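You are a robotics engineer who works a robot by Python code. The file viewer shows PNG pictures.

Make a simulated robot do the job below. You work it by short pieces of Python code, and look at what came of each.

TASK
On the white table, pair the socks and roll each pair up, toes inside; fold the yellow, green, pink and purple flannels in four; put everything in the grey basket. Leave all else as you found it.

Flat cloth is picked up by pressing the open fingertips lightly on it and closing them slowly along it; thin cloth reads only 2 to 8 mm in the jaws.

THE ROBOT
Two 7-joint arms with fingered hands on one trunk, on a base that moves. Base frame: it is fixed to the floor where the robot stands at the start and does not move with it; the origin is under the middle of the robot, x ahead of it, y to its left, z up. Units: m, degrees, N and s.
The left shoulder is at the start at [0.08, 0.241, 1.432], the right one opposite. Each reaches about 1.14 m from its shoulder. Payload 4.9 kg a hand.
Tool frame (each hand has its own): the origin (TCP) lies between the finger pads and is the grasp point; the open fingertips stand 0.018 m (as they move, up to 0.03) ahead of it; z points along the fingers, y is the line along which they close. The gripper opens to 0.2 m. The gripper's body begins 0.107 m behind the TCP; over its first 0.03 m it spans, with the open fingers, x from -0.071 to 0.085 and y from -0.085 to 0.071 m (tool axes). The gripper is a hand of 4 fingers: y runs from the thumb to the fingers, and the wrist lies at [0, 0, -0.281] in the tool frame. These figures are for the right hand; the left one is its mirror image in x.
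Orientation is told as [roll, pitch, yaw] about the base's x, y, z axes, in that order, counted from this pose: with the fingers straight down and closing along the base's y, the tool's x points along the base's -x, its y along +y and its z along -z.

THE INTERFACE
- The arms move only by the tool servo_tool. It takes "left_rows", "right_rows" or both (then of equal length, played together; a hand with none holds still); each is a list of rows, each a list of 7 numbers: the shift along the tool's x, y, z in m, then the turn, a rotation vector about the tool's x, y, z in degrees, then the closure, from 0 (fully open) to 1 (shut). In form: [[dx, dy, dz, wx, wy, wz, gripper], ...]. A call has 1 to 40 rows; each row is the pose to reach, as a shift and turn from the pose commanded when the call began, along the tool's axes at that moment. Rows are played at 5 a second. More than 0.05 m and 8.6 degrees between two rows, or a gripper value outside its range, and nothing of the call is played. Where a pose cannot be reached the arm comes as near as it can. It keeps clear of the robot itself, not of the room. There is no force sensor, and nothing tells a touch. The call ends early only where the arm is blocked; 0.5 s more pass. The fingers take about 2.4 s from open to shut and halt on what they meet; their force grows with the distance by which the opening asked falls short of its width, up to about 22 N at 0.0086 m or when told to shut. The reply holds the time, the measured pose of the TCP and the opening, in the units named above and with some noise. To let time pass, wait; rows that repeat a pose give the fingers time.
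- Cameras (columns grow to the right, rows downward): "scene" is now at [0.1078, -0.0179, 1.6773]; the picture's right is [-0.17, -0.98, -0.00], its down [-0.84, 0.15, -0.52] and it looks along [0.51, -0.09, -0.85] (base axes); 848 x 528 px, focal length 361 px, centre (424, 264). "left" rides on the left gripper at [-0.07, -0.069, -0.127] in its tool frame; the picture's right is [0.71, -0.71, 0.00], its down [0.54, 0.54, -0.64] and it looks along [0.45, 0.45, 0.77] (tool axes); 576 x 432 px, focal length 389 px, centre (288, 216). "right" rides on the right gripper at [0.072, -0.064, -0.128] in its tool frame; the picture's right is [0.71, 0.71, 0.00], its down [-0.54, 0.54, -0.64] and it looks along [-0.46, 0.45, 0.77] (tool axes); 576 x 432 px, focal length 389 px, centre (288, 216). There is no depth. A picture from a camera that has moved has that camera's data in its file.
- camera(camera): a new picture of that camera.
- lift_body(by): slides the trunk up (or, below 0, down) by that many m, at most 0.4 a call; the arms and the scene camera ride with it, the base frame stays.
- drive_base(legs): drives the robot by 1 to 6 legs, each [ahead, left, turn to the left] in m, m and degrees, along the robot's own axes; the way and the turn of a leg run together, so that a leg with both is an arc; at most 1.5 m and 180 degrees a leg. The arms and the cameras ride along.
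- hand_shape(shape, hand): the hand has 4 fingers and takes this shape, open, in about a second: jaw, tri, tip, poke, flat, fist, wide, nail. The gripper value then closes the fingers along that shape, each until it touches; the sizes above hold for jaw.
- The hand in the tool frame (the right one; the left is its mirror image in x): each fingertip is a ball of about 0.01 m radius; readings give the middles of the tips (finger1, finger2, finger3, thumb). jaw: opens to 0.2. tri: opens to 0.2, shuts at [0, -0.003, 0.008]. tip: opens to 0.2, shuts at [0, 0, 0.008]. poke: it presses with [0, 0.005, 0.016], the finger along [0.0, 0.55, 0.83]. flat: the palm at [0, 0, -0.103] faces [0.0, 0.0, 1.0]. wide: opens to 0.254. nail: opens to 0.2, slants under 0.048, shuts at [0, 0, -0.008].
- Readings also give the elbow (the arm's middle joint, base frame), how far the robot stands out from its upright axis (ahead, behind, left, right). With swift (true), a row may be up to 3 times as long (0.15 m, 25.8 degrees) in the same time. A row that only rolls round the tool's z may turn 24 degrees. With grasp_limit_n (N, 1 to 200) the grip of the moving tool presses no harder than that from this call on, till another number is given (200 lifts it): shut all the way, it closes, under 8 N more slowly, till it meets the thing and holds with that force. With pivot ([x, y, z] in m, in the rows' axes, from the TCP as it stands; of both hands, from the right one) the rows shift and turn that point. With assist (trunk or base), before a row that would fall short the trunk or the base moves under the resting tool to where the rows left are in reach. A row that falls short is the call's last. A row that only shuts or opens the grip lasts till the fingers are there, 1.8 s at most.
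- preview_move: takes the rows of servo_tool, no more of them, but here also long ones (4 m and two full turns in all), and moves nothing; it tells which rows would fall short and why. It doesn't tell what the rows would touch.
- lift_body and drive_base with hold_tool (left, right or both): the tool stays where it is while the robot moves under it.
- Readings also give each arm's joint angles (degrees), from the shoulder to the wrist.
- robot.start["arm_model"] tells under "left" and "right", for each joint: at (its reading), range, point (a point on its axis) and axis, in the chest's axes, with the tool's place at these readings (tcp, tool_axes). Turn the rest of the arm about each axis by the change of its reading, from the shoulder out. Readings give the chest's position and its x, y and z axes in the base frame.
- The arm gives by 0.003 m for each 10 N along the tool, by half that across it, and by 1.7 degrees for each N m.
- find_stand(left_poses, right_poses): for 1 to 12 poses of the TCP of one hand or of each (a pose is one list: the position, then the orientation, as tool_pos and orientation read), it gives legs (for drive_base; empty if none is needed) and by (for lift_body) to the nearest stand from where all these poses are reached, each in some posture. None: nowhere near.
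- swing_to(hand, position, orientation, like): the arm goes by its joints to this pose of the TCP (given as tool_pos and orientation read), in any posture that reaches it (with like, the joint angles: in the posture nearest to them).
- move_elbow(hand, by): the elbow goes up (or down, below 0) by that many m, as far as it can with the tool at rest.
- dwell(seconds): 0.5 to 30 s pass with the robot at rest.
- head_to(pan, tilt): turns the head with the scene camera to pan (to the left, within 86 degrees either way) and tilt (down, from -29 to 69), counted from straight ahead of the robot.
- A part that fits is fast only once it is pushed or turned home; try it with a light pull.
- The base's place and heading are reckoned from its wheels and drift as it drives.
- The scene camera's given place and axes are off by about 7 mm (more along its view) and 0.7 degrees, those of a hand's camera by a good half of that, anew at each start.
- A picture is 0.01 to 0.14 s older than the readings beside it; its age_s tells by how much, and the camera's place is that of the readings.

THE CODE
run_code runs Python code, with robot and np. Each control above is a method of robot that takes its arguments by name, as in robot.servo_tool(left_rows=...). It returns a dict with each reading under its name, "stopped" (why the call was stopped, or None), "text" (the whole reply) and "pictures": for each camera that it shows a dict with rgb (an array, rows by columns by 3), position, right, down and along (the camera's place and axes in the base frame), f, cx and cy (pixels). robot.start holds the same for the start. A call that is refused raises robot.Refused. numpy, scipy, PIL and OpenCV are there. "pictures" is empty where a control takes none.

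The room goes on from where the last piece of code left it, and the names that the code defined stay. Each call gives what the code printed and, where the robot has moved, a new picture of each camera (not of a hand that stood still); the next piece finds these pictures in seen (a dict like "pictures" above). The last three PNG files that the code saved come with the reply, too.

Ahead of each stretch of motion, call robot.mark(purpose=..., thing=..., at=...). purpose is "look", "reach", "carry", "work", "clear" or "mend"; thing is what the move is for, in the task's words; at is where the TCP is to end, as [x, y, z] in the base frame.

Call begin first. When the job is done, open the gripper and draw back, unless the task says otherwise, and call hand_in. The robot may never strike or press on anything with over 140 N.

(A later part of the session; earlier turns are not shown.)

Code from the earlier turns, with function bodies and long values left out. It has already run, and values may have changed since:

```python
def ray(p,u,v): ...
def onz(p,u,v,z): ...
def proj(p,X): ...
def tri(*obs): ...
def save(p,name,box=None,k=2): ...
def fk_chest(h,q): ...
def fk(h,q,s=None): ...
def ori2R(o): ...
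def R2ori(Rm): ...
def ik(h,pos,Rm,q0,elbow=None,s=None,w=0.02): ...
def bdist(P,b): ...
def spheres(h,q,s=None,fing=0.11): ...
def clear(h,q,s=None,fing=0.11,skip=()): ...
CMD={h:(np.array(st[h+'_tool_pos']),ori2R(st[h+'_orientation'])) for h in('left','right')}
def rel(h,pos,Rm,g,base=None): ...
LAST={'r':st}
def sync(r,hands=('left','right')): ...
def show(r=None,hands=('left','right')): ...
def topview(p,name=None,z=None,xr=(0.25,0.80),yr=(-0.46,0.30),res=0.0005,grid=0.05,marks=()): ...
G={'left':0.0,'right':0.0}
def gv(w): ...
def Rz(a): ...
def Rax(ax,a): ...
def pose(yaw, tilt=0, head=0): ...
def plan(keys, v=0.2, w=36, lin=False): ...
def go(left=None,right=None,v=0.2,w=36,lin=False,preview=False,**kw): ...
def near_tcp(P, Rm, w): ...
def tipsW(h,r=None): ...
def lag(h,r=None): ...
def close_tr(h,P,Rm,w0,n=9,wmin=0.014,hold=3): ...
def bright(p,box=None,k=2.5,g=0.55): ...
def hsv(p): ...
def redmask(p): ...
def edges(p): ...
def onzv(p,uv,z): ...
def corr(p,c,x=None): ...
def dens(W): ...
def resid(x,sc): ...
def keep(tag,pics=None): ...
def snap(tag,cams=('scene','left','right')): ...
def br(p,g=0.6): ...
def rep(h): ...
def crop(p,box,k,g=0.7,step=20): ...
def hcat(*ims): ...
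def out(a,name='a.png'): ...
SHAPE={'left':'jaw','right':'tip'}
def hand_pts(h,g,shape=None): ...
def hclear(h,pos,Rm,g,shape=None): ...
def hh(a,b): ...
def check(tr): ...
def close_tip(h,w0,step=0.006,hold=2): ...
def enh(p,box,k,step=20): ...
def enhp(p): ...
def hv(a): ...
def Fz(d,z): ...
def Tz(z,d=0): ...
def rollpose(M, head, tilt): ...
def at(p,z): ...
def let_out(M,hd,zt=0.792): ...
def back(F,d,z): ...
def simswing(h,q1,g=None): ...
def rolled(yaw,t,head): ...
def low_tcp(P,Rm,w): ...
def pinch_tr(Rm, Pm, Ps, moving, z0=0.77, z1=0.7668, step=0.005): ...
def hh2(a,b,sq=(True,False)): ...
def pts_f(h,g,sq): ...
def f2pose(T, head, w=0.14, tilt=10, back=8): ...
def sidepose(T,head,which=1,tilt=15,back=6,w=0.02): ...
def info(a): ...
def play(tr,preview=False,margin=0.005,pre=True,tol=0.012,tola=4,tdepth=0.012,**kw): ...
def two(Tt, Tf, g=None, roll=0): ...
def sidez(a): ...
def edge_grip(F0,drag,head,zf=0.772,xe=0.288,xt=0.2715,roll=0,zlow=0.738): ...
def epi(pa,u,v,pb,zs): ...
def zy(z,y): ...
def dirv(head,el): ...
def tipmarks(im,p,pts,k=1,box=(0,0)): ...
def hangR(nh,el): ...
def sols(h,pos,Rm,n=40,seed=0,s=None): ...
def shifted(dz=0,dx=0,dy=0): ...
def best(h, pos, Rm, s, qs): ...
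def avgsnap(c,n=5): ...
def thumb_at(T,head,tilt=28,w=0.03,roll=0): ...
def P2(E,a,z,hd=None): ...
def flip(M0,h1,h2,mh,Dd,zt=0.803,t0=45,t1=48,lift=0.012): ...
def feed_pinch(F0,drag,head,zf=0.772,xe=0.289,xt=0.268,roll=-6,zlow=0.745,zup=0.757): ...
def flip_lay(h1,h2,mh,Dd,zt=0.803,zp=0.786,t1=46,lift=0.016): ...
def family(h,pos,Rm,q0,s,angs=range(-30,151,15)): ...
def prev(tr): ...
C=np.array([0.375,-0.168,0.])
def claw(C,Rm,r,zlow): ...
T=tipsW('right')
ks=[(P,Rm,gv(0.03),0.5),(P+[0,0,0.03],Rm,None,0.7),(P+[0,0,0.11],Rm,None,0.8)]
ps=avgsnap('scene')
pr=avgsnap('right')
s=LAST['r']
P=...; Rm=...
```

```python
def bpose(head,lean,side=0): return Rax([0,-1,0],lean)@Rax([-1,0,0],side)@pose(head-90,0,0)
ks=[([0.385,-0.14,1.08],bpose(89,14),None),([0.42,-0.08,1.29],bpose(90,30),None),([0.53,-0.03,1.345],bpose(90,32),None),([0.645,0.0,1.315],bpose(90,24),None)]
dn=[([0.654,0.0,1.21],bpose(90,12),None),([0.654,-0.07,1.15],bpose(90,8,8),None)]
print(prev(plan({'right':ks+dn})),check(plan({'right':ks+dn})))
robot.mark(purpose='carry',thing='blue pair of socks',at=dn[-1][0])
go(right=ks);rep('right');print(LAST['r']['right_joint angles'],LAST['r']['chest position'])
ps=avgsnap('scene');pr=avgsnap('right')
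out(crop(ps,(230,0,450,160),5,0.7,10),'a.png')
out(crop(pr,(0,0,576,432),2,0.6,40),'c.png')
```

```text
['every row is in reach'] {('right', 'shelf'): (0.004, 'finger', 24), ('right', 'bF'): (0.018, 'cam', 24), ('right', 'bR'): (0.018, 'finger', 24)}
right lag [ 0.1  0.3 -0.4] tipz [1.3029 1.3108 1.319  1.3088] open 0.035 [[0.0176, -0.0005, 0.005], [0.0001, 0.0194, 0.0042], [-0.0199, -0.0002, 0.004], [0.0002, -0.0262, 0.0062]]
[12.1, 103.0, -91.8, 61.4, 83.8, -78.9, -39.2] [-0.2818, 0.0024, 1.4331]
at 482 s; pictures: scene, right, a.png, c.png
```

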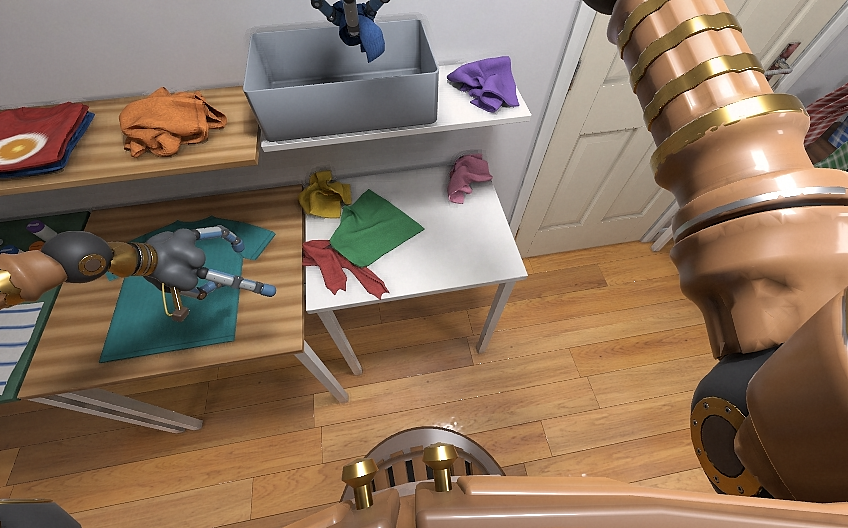

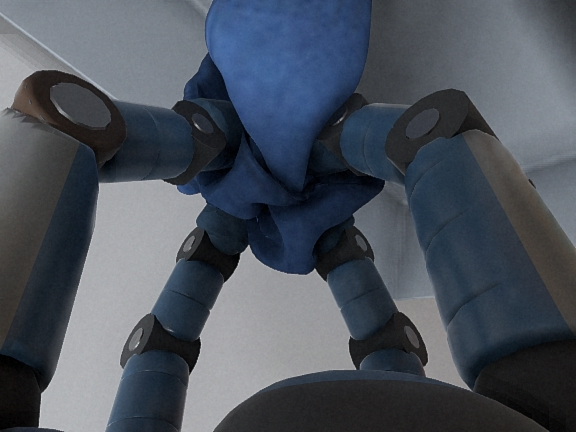

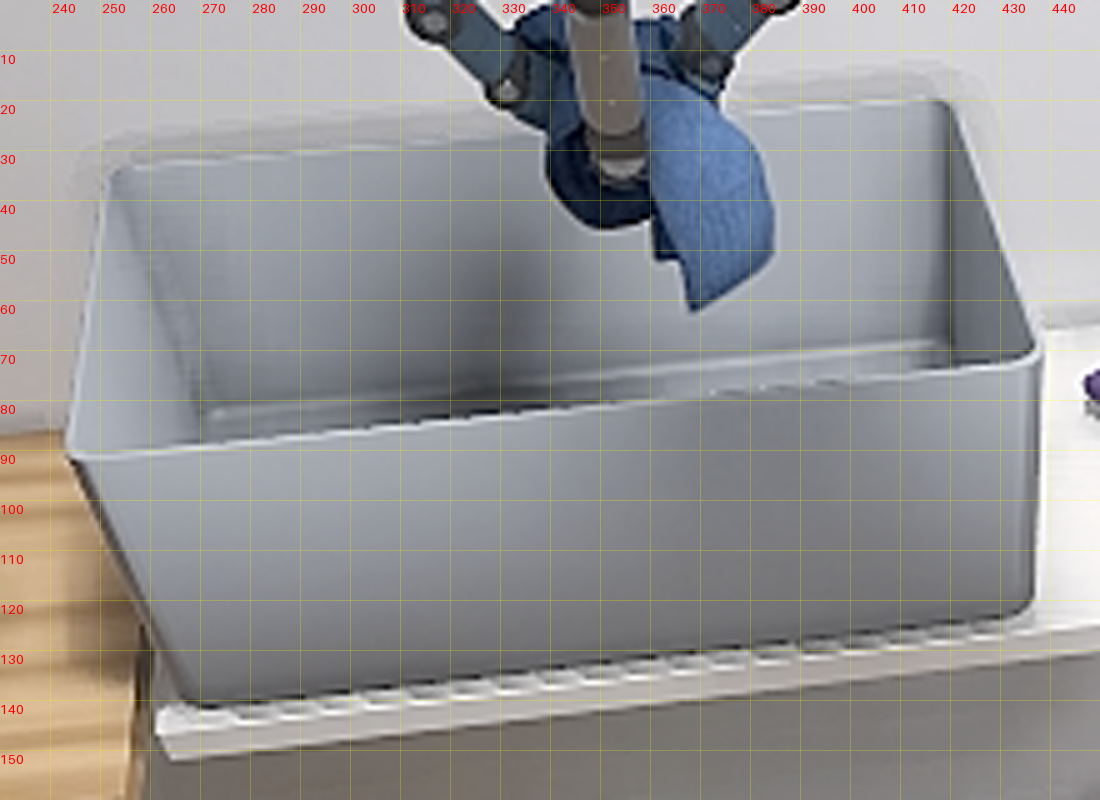

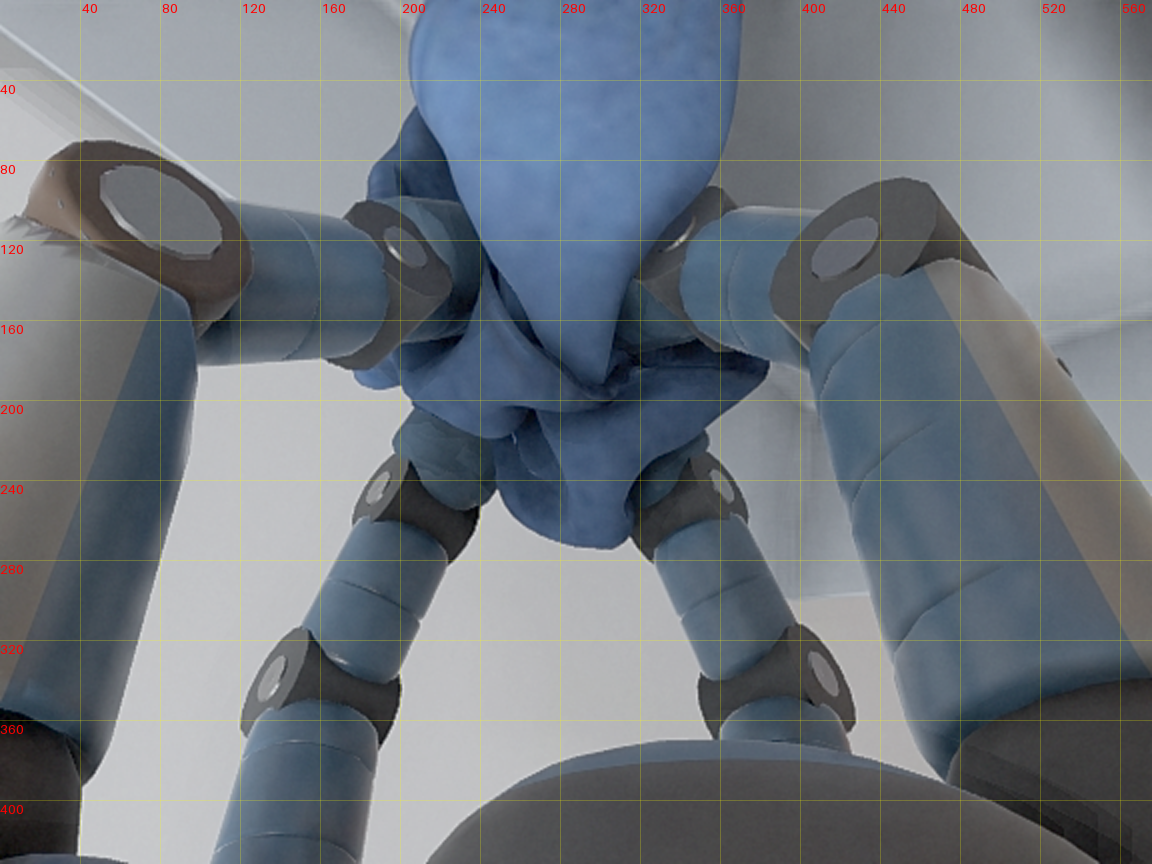

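```python
print([onz(pr,u,v,1.248).round(3) for u,v in((1,15),(60,57),(112,97),(385,298),(425,295))])
dn=[([0.654,0.005,1.235],bpose(90,14),None),([0.654,-0.012,1.19],bpose(90,9,2),None,0.6),([0.654,-0.048,1.168],bpose(90,8,6),None,0.6),([0.654,-0.072,1.156],bpose(90,8,8),None,0.6)]
print(check(plan({'right':dn+[(None,None,gv(0.085))]})))
```

```text
[array([ 0.766, -0.136,  1.248]), array([ 0.764, -0.103,  1.248]), array([ 0.765, -0.069,  1.248]), array([0.762, 0.222, 1.248]), array([0.719, 0.223, 1.248])]
{('right', 'shelf'): (0.006, 'finger', 15), ('right', 'bF'): (0.015, 'finger', 15), ('right', 'bB'): (0.017, 'finger', 15), ('right', 'bR'): (0.005, 'finger', 15)}
at 482 s; pictures: none, as the robot has not moved
```

```python
dn[-1]=([0.656,-0.068,1.156],bpose(90,8,8),None,0.6)
robot.mark(purpose='carry',thing='blue pair of socks',at=dn[-1][0])
go(right=dn,v=0.12);rep('right')
robot.mark(purpose='clear',thing='blue pair of socks',at=[0.654,-0.05,1.25])
go(right=[([0.656,-0.064,1.154],None,gv(0.09),0.9),([0.655,-0.060,1.19],bpose(90,9,8),gv(0.10),0.7),([0.645,-0.06,1.27],bpose(90,12,4),gv(0.12),0.7)]);rep('right')
ps=avgsnap('scene');pr=avgsnap('right')
topview(pr,'b.png',z=1.15,xr=(0.52,0.78),yr=(-0.19,0.12),res=0.0003,grid=0.02)
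out(bright(pr,None,2,0.55),'c.png')
```

```text
near: {('right', 'shelf'): (0.01, 'finger', 12), ('right', 'bF'): (0.023, 'finger', 5), ('right', 'bR'): (0.02, 'finger', 12)}
right lag [-0.8 -0.6 -0.8] tipz [1.1485 1.1477 1.1541 1.1527] open 0.035 [[0.0176, -0.001, 0.0044], [-0.0003, 0.0179, 0.0052], [-0.0199, -0.0002, 0.004], [0.0002, -0.0262, 0.0062]]
near: {('right', 'shelf'): (0.004, 'finger', 3), ('right', 'bF'): (0.008, 'finger', 10), ('right', 'bB'): (0.014, 'finger', 4), ('right', 'bR'): (0.012, 'finger', 4)}
Traceback (most recent call last):
  File "code200", line 5, in <module>
    go(right=[([0.656,-0.064,1.154],None,gv(0.09),0.9),([0.655,-0.060,1.19],bpose(90,9,8),gv(0.10),0.7),([0.645,-0.06,1.27],bpose(90,12,4),gv(0.12),0.7)]);rep('right')
    ~~^^^^^^^^^^^^^^^^^^^^^^^^^^^^^^^^^^^^^^^^^^^^^^^^^^^^^^^^^^^^^^^^^^^^^^^^^^^^^^^^^^^^^^^^^^^^^^^^^^^^^^^^^^^^^^^^^^^^^^^^^^^^^^^^^^^^^^^^^^^^^^^^^^^^
  File "code10", line 63, in go
    return play(tr,preview,**kw)
  File "code123", line 14, in play
    if (k=='table' and d<-tdepth) or (k!='table' and d<margin): raise RuntimeError('too near, not played')
                                                                ^^^^^^^^^^^^^^^^^^^^^^^^^^^^^^^^^^^^^^^^^^
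RuntimeError: too near, not played
at 486 s; pictures: scene, right
```

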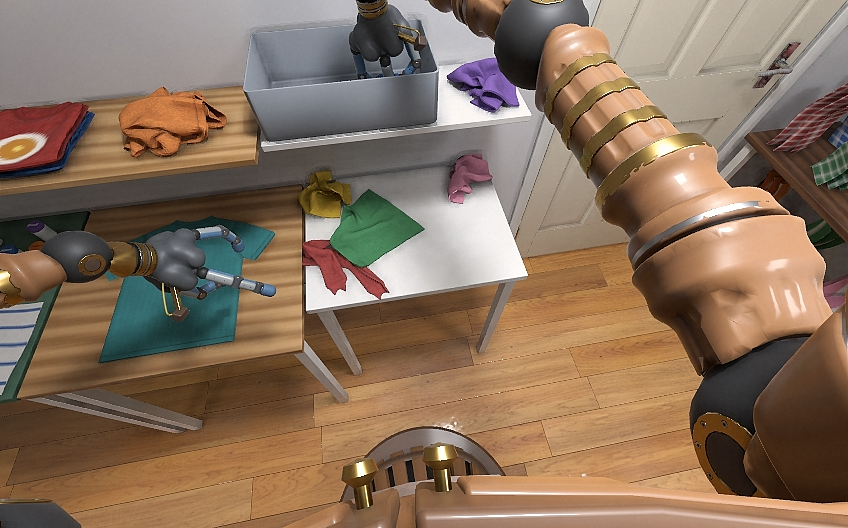

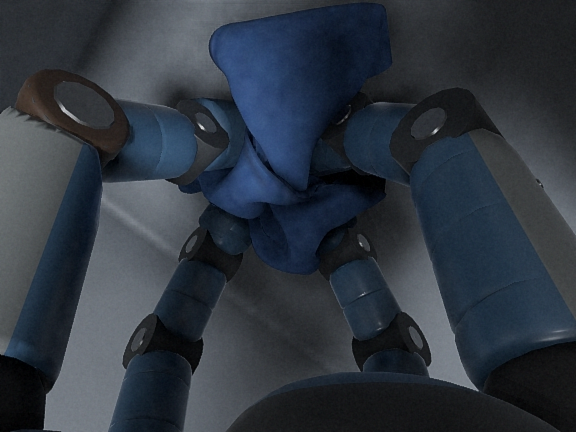

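```python
go(right=[([0.656,-0.064,1.157],None,gv(0.09),0.9),([0.656,-0.060,1.19],bpose(90,8,8),gv(0.10),0.7),([0.651,-0.06,1.27],bpose(90,10,4),gv(0.11),0.7)]);rep('right')
ps=avgsnap('scene');pr=avgsnap('right')
topview(pr,'b.png',z=1.15,xr=(0.52,0.78),yr=(-0.19,0.12),res=0.0003,grid=0.02)
out(bright(pr,None,2,0.55),'c.png')
```

```text
near: {('right', 'shelf'): (0.007, 'finger', 3), ('right', 'bF'): (0.013, 'finger', 9), ('right', 'bB'): (0.013, 'finger', 6), ('right', 'bR'): (0.012, 'finger', 4)}
right lag [-1.1 -0.2 -0.6] tipz [1.2504 1.2578 1.2731 1.2663] open 0.1096 [[0.0652, -0.0002, 0.0078], [0.0005, 0.0634, 0.0071], [-0.0659, -0.0004, 0.0079], [0.0, -0.0645, 0.0079]]
at 491 s; pictures: scene, right, b.png, c.png
```

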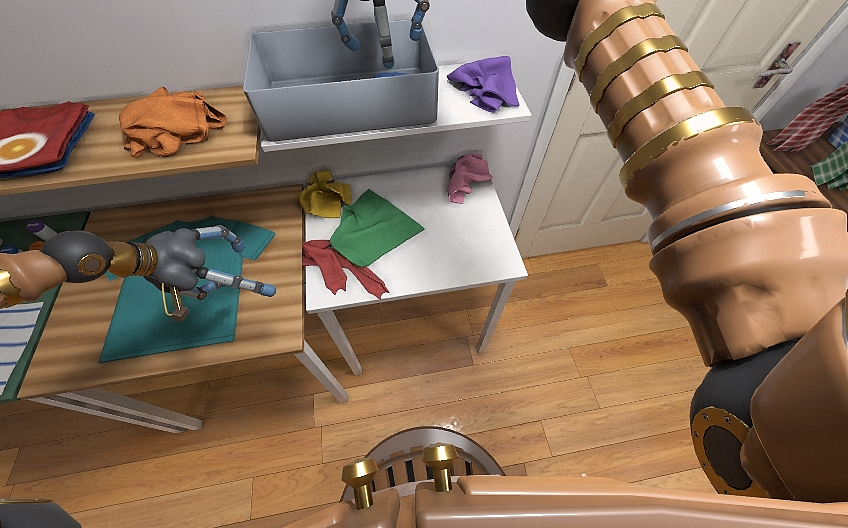

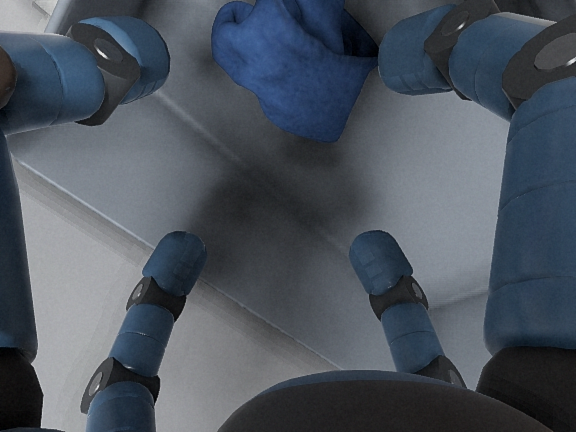

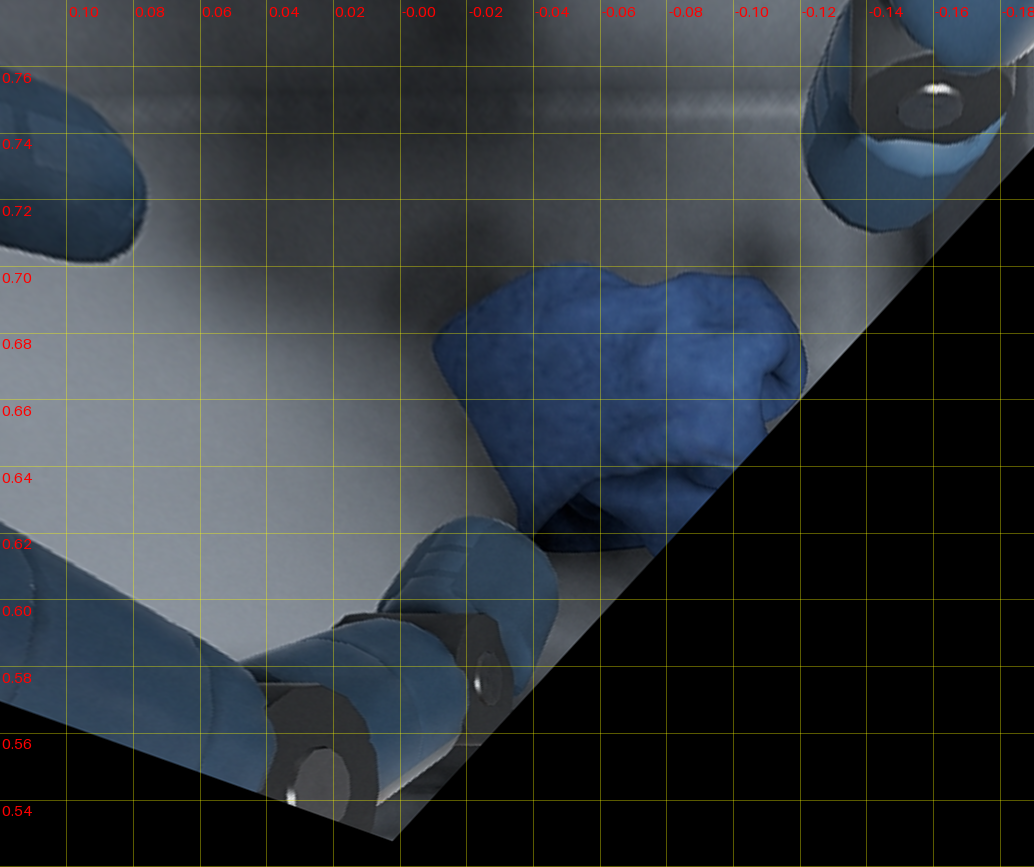

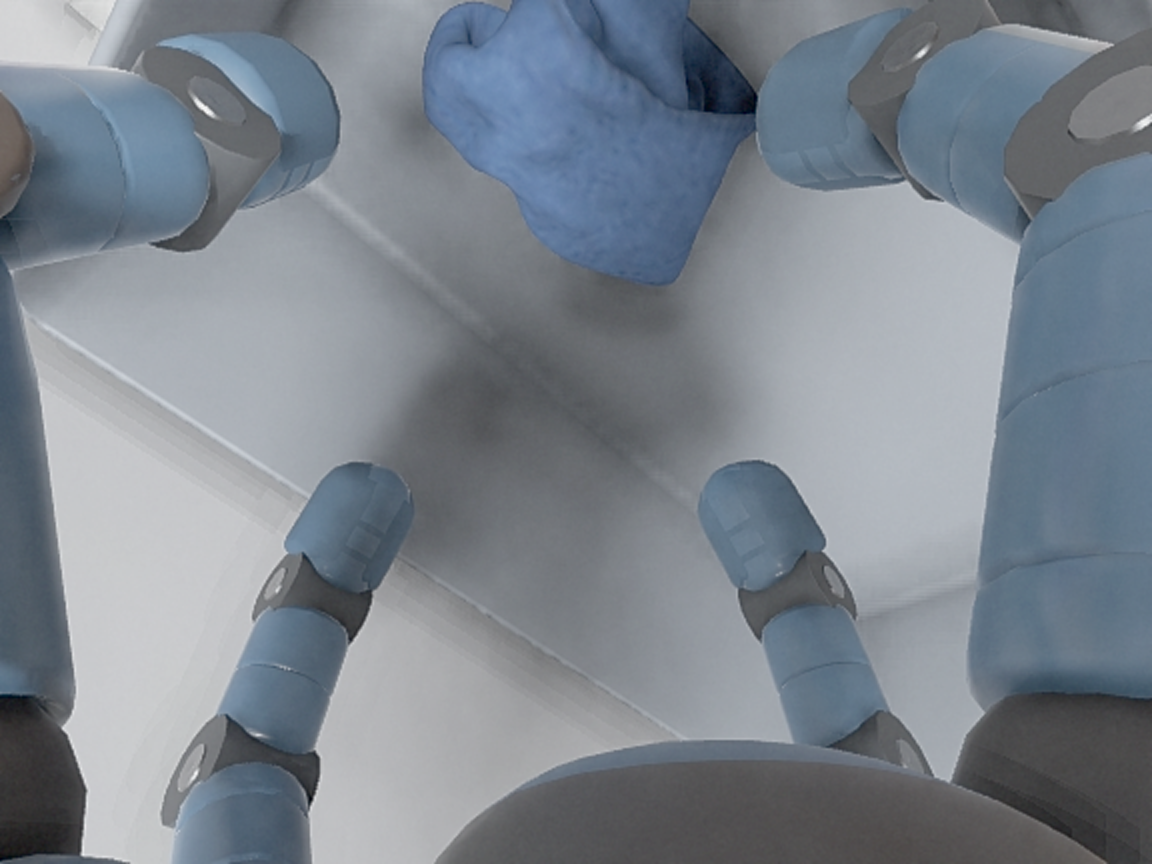

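```python
robot.mark(purpose='clear',thing='blue pair of socks',at=[0.55,-0.13,1.34])
go(right=[([0.62,-0.085,1.325],bpose(90,10,0),gv(0.13)),([0.55,-0.13,1.34],bpose(90,8,0),gv(0.17))]);rep('right')
ps=avgsnap('scene');pr=avgsnap('right')
topview(pr,'b.png',z=1.15,xr=(0.52,0.78),yr=(-0.19,0.12),res=0.0003,grid=0.02)
out(bright(pr,None,2,0.55),'c.png')
```

```text
right lag [-1.4 -1.9  0.1] tipz [1.3177 1.3316 1.3446 1.3315] open 0.1683 [[0.0954, -0.0001, 0.009], [-0.0003, 0.0934, 0.0085], [-0.0942, 0.0006, 0.0089], [0.0001, -0.0945, 0.0088]]
at 493 s; pictures: scene, right, b.png, c.png
```

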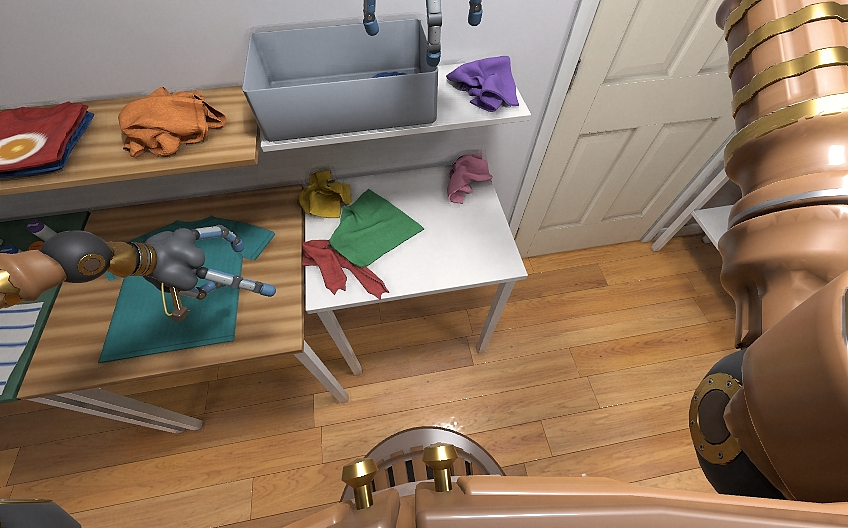

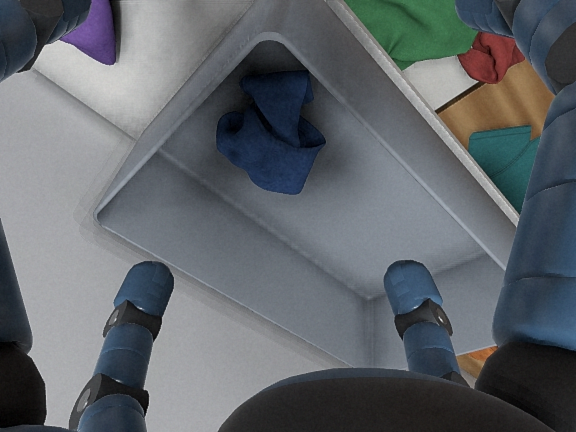

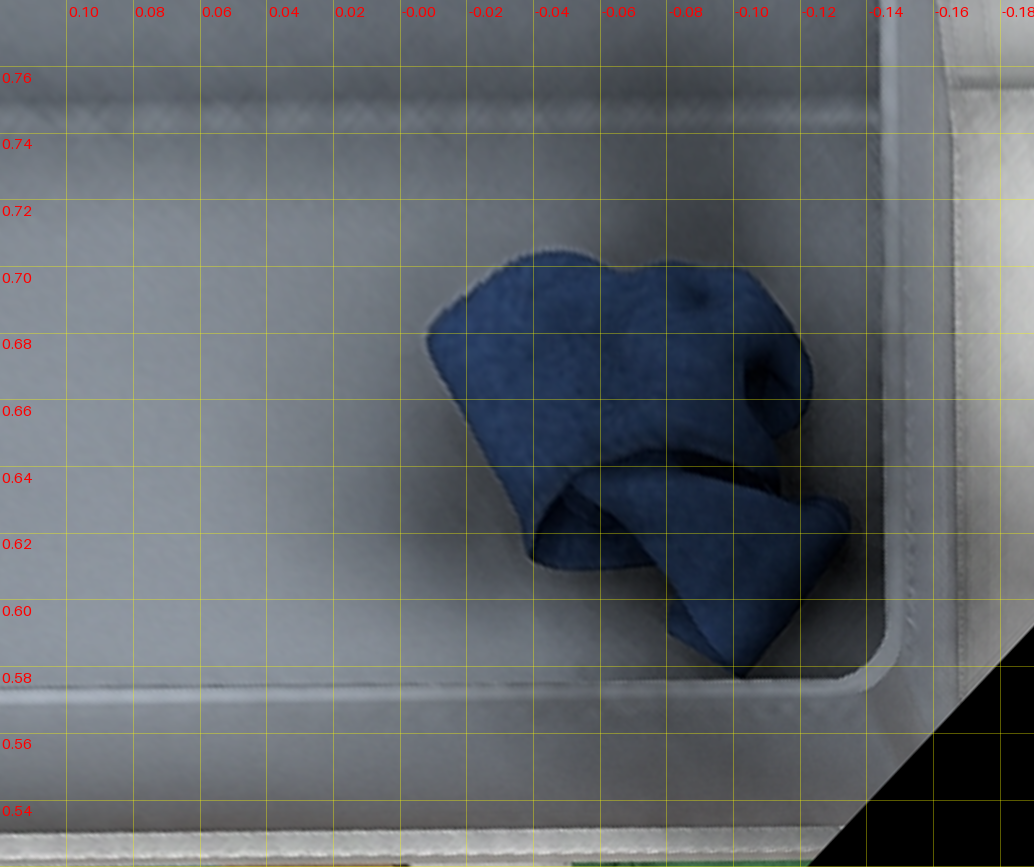

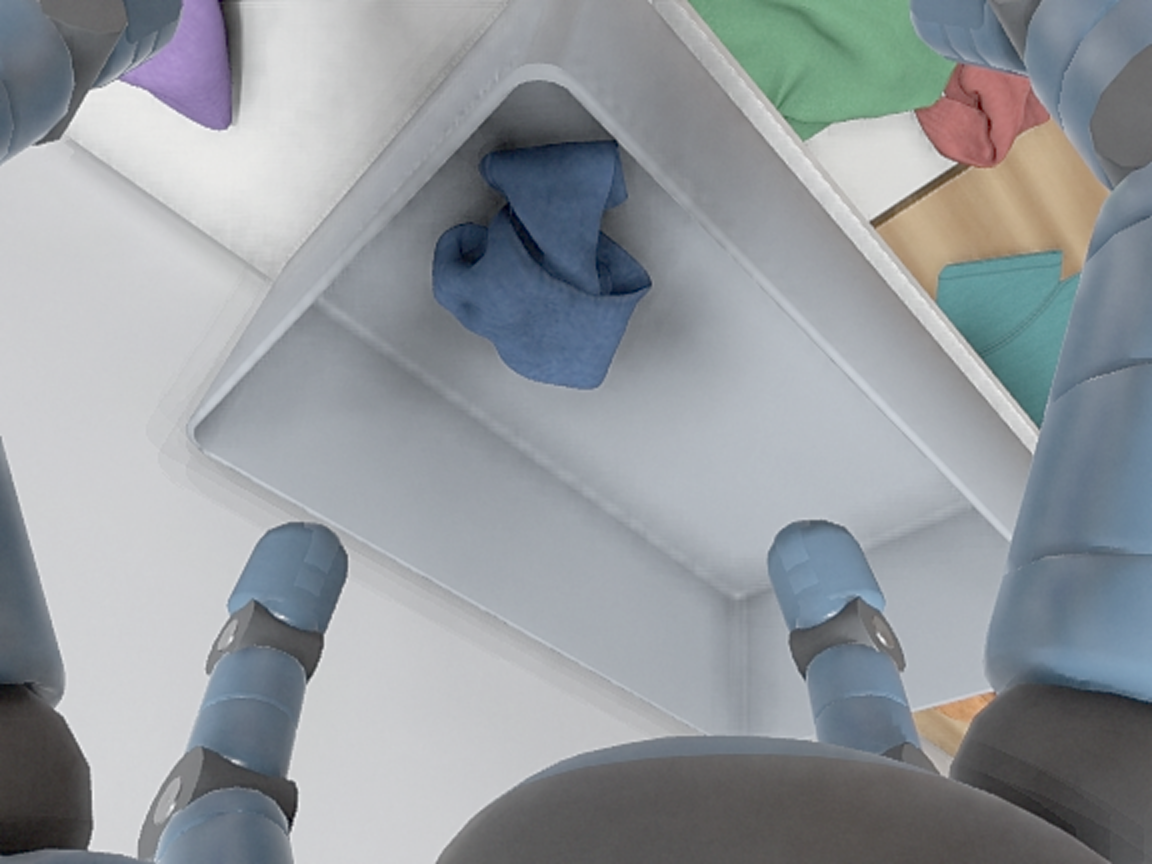

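```python
def pose2(h,z,n):
    z=np.array(z,float);z/=np.linalg.norm(z);n=np.array(n,float);n=n-z*(n@z);n/=np.linalg.norm(n);lat=np.cross(n,z)
    return zy(z,n+lat if h=='right' else n-lat)
def gs(s): return gv(np.sqrt(2)*s-0.02)
def jaw(h,M,z,n,s=None):
    # two fingers on each side of the cloth; n from the near (low) pair to the far (upper) pair, s between the pairs
    Rm=pose2(h,z,n);return (np.array(M,float)-(0.008 if s and s>0.04 else 0.005)*Rm[:,2],Rm,gs(s) if s else 1.0)
def lowpair(h,L,head,lean,s=0.026):
    z=dirv(head,lean-90);n=dirv(head,lean);return jaw(h,np.array(L,float)+n*s/2,z,n,s)
ks=[([0.42,-0.17,1.29],bpose(75,18),gv(0.12)),
    lowpair('right',[0.38,-0.16,1.0],20,28,0.05),
    lowpair('right',[0.485,-0.10,0.83],25,30),
    (*lowpair('right',[0.512,-0.088,0.786],25,30),0.5)]
robot.mark(purpose='reach',thing='green flannel',at=ks[-1][0].tolist())
play(plan({'right':ks},v=0.25),grasp_limit_n=200);rep('right');print(LAST['r']['right_joint angles'],tipsW('right'))
ps=avgsnap('scene');pr=avgsnap('right')
topview(pr,'b.png',z=0.766,xr=(0.40,0.64),yr=(-0.22,0.10),res=0.0003,grid=0.02,marks=tipsW('right'))
```

```text
near: {('right', 'table'): (0.011, 'finger', 18)}
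right lag [-1.   0.5 -0.4] tipz [0.7841 0.7962 0.7957 0.7836] open 0.0178 [[0.0178, 0.0009, 0.0074], [-0.0002, 0.0179, 0.0076], [-0.0175, -0.0004, 0.0077], [0.0001, -0.0189, 0.0071]]
[33.4, 64.6, -111.4, 78.6, 44.8, -41.6, -1.2] [[ 0.5072 -0.0747  0.7841]
 [ 0.5271 -0.0662  0.7962]
 [ 0.5372 -0.0892  0.7957]
 [ 0.5171 -0.0993  0.7836]]
at 498 s; pictures: scene, right, b.png
```

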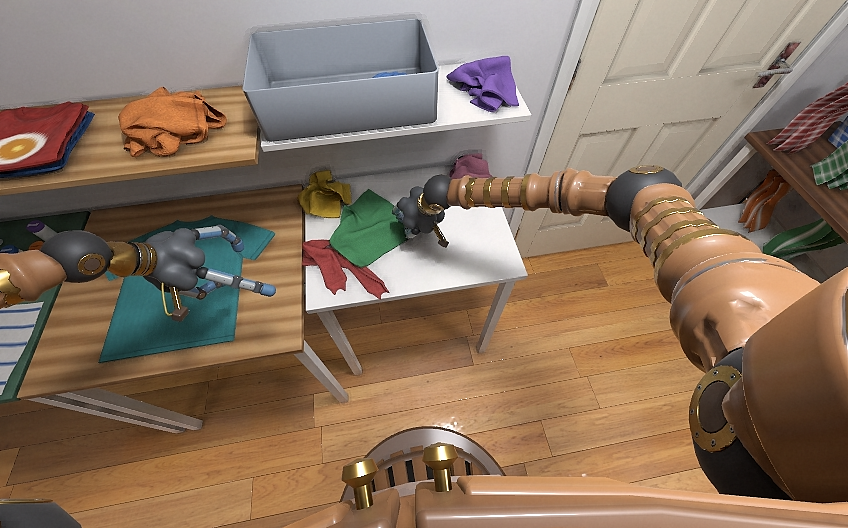

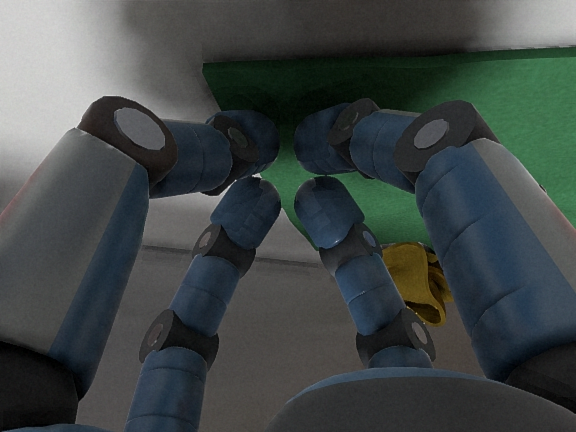

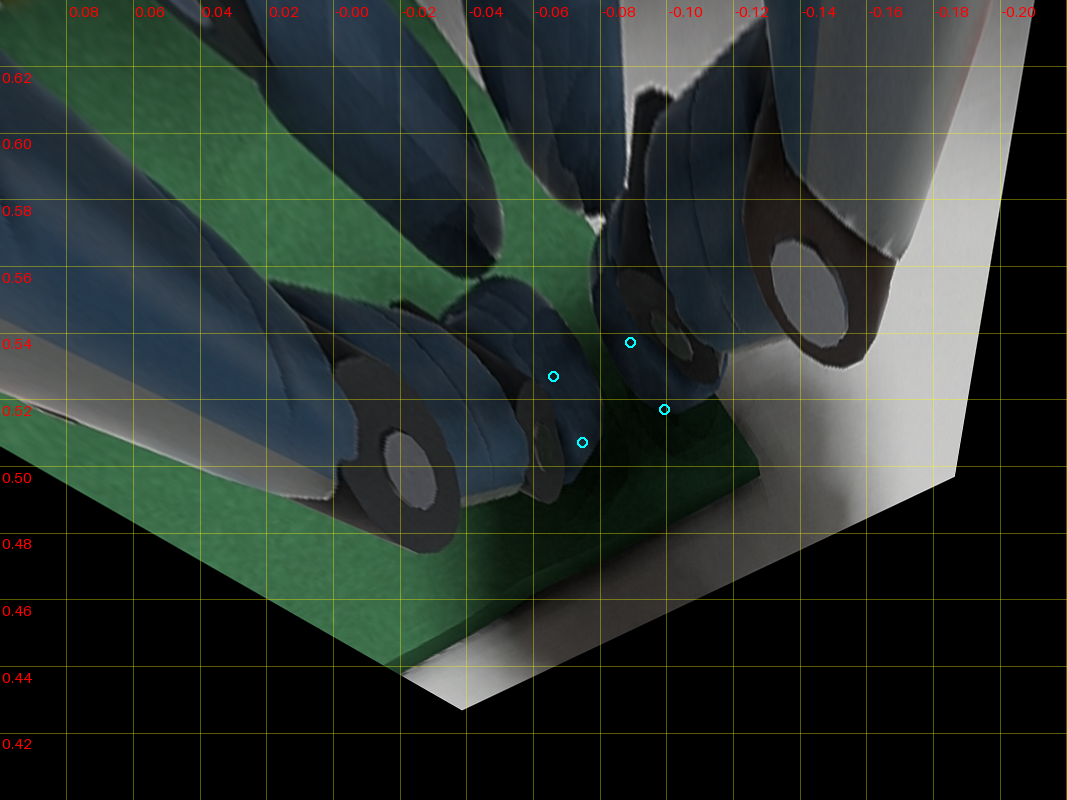

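```python
L0=np.array([0.512,-0.088,0.7752]);L1=np.array([0.294,-0.275,0.7752])
ks=[(*lowpair('right',L0,25,30),0.5),lowpair('right',L0+(L1-L0)*0.5,12,30),lowpair('right',L1,0,30)]
robot.mark(purpose='work',thing='green flannel',at=ks[-1][0].tolist())
go(right=ks,v=0.11);rep('right');print(LAST['r']['right_joint angles'])
ps=avgsnap('scene');pr=avgsnap('right')
topview(ps,'a.png',xr=(0.22,0.78),yr=(-0.46,0.30),res=0.0007,marks=tipsW('right'))
out(bright(pr,None,2,0.55),'c.png')
```

```text
near: {('right', 'table'): (-0.0, 'finger', 2)}
right lag [-0.4  0.1  2. ] tipz [0.7756 0.7879 0.7874 0.7746] open 0.0165 [[0.0178, 0.0009, 0.0074], [-0.0002, 0.0179, 0.0076], [-0.0175, -0.0004, 0.0077], [0.0001, -0.0174, 0.0083]]
[74.2, 58.8, -128.6, 113.2, 14.7, -59.2, 24.4]
at 502 s; pictures: scene, right, a.png, c.png
```

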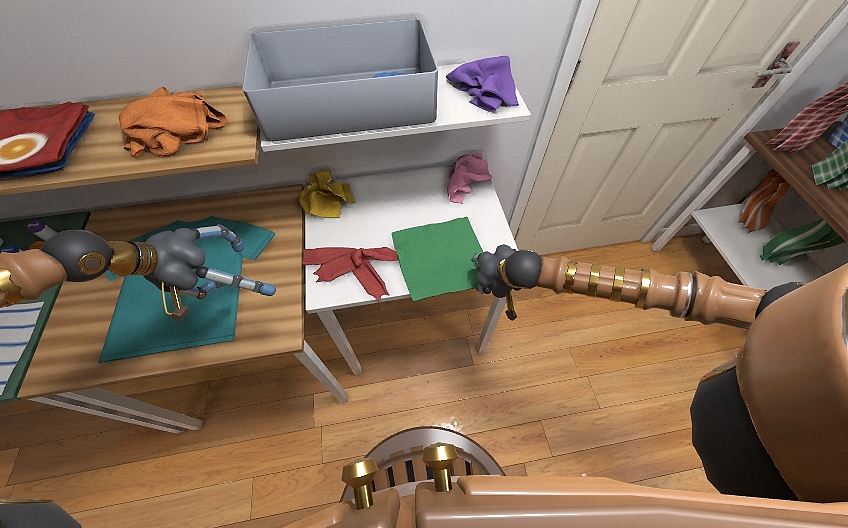

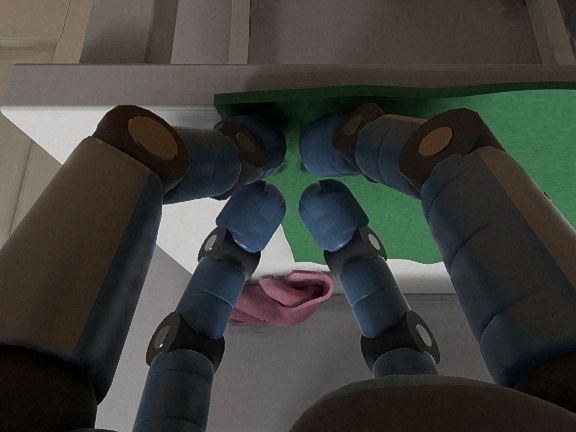

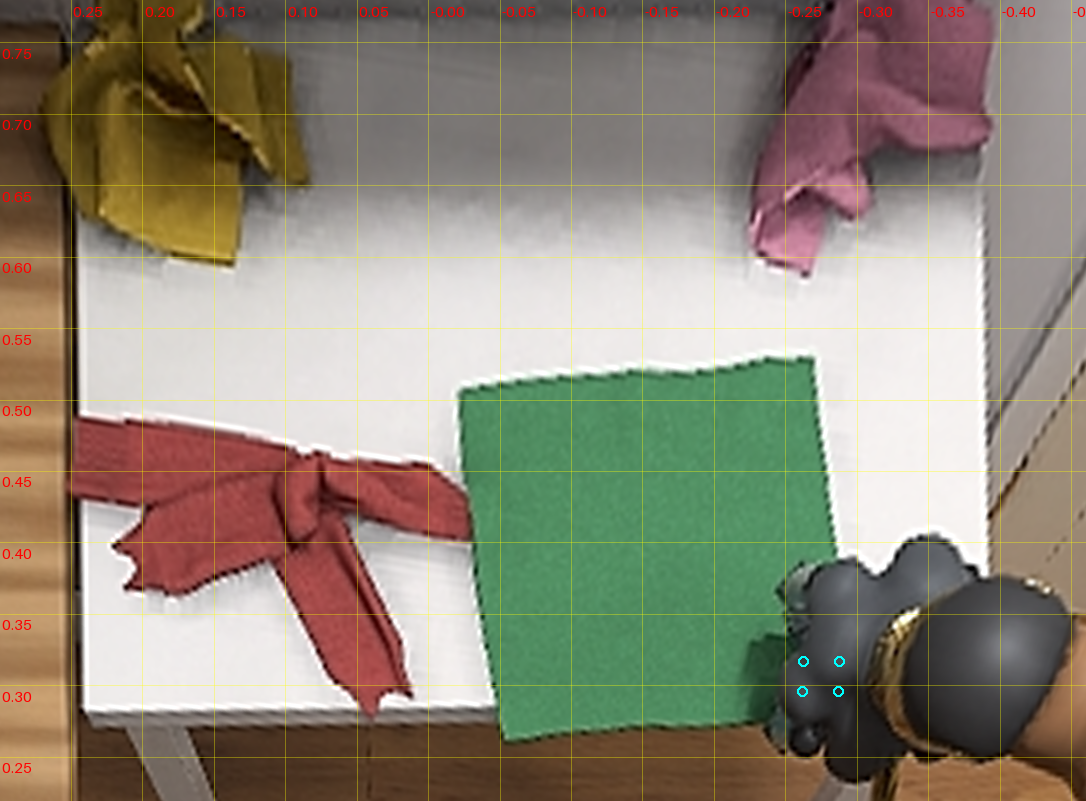

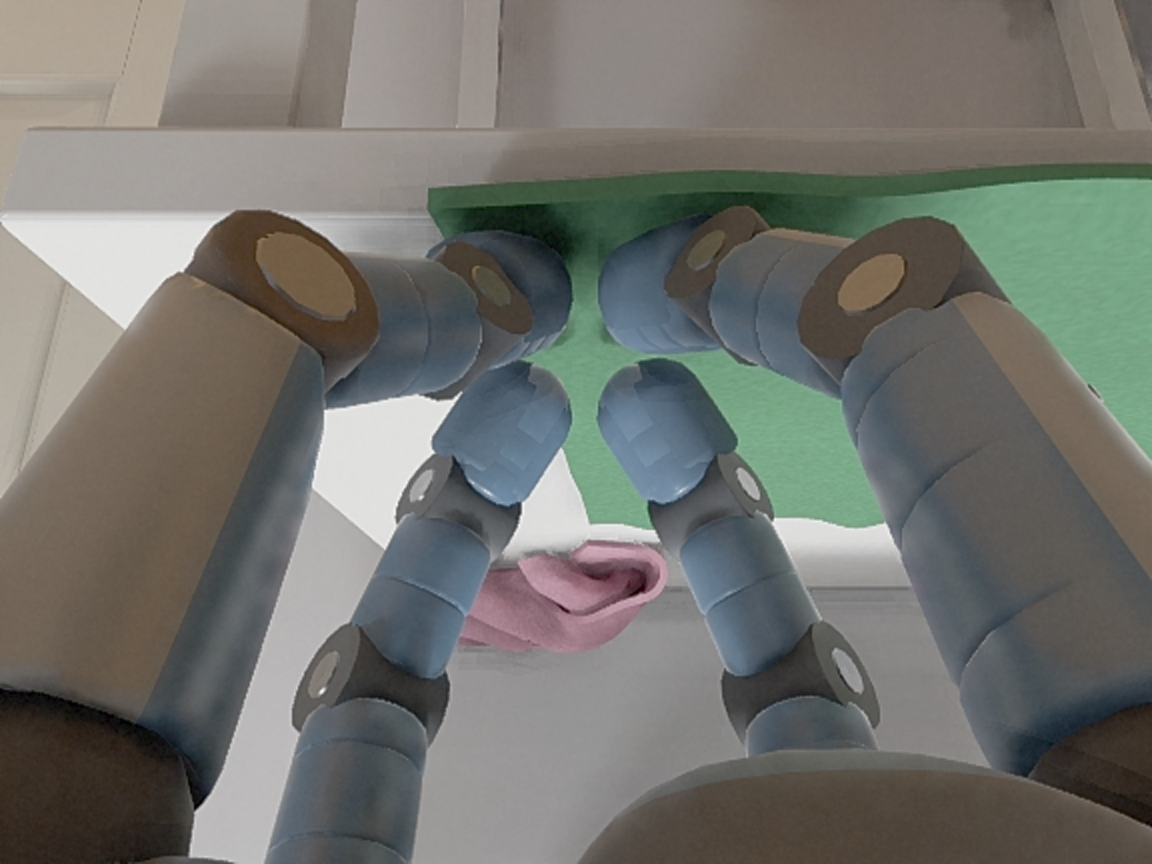

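```python
print('edge',[onz(pr,u,v,0.7627).round(4) for u,v in((5,106),(100,106),(200,105))],'corner',onz(pr,214.5,104,0.767).round(4))
def epose(h,y,head,xl,zl,lean=48,s=0.05):
    # the low pair's middle at (xl,y,zl)
    return lowpair(h,[xl,y,zl],head,lean,s)
robot.mark(purpose='work',thing='green flannel',at=[0.29,-0.275,0.785])
go(right=[(*lowpair('right',[0.2855,-0.275,0.7745],0,30),0.4)])
robot.mark(purpose='reach',thing='green flannel',at=[0.24,-0.08,0.79])
r=robot.hand_shape(shape='jaw',hand='left');sync(r,hands=());SHAPE['left']='jaw';G['left']=0.0
R_=[(*lowpair('right',[0.281,-0.277,0.792],3,32,0.03),0.5),lowpair('right',[0.235,-0.29,0.79],12,42,0.045),epose('right',-0.292,15,0.222,0.742)]
Lp=lowpair('left',[0.25,0.22,0.90],-30,40,0.09)
L_=[Lp,lowpair('left',[0.215,0.03,0.80],-20,45,0.06),epose('left',-0.062,-15,0.222,0.742)]
tr=plan({'left':L_,'right':R_});print(prev(tr));play(tr)
for h in('left','right'): rep(h);print(LAST['r'][h+'_joint angles'])
ps=avgsnap('scene');pr=avgsnap('right');pl=avgsnap('left')
out(hcat(crop(pl,(0,0,576,432),1.5,0.6,40),crop(pr,(0,0,576,432),1.5,0.6,40)),'c.png')
topview(ps,'a.png',xr=(0.18,0.60),yr=(-0.42,0.10),res=0.0005,marks=list(tipsW('right'))+list(tipsW('left')))
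```

```text
edge [array([ 0.2805, -0.3858,  0.7627]), array([ 0.28  , -0.3498,  0.7627]), array([ 0.279 , -0.3117,  0.7627])] corner [ 0.2722 -0.3048  0.767 ]
near: {('right', 'table'): (-0.001, 'finger', 1)}
['every row is in reach']
near: {('left', 'table'): (0.018, 'finger', 14), ('right', 'table'): (0.003, 'finger', 0)}
left lag [ 0.1  0.8 -1.5] tipz [0.7397 0.7769 0.7777 0.7401] open 0.0508 [[-0.036, -0.0004, 0.0083], [-0.0001, 0.0343, 0.008], [0.0348, 0.0005, 0.0078], [-0.0004, -0.0365, 0.0074]]
[68.4, 23.5, -135.9, 104.9, -26.6, -62.5, 20.9]
right lag [-0.6 -1.9 -1. ] tipz [0.7419 0.7782 0.778  0.7414] open 0.0505 [[0.0347, 0.0006, 0.0078], [0.0001, 0.0353, 0.0078], [-0.0352, 0.0002, 0.0079], [0.0002, -0.0351, 0.0074]]
[96.9, 57.2, -145.5, 113.2, -17.8, -32.1, 23.4]
at 508 s; pictures: scene, right, left, c.png, a.png
```

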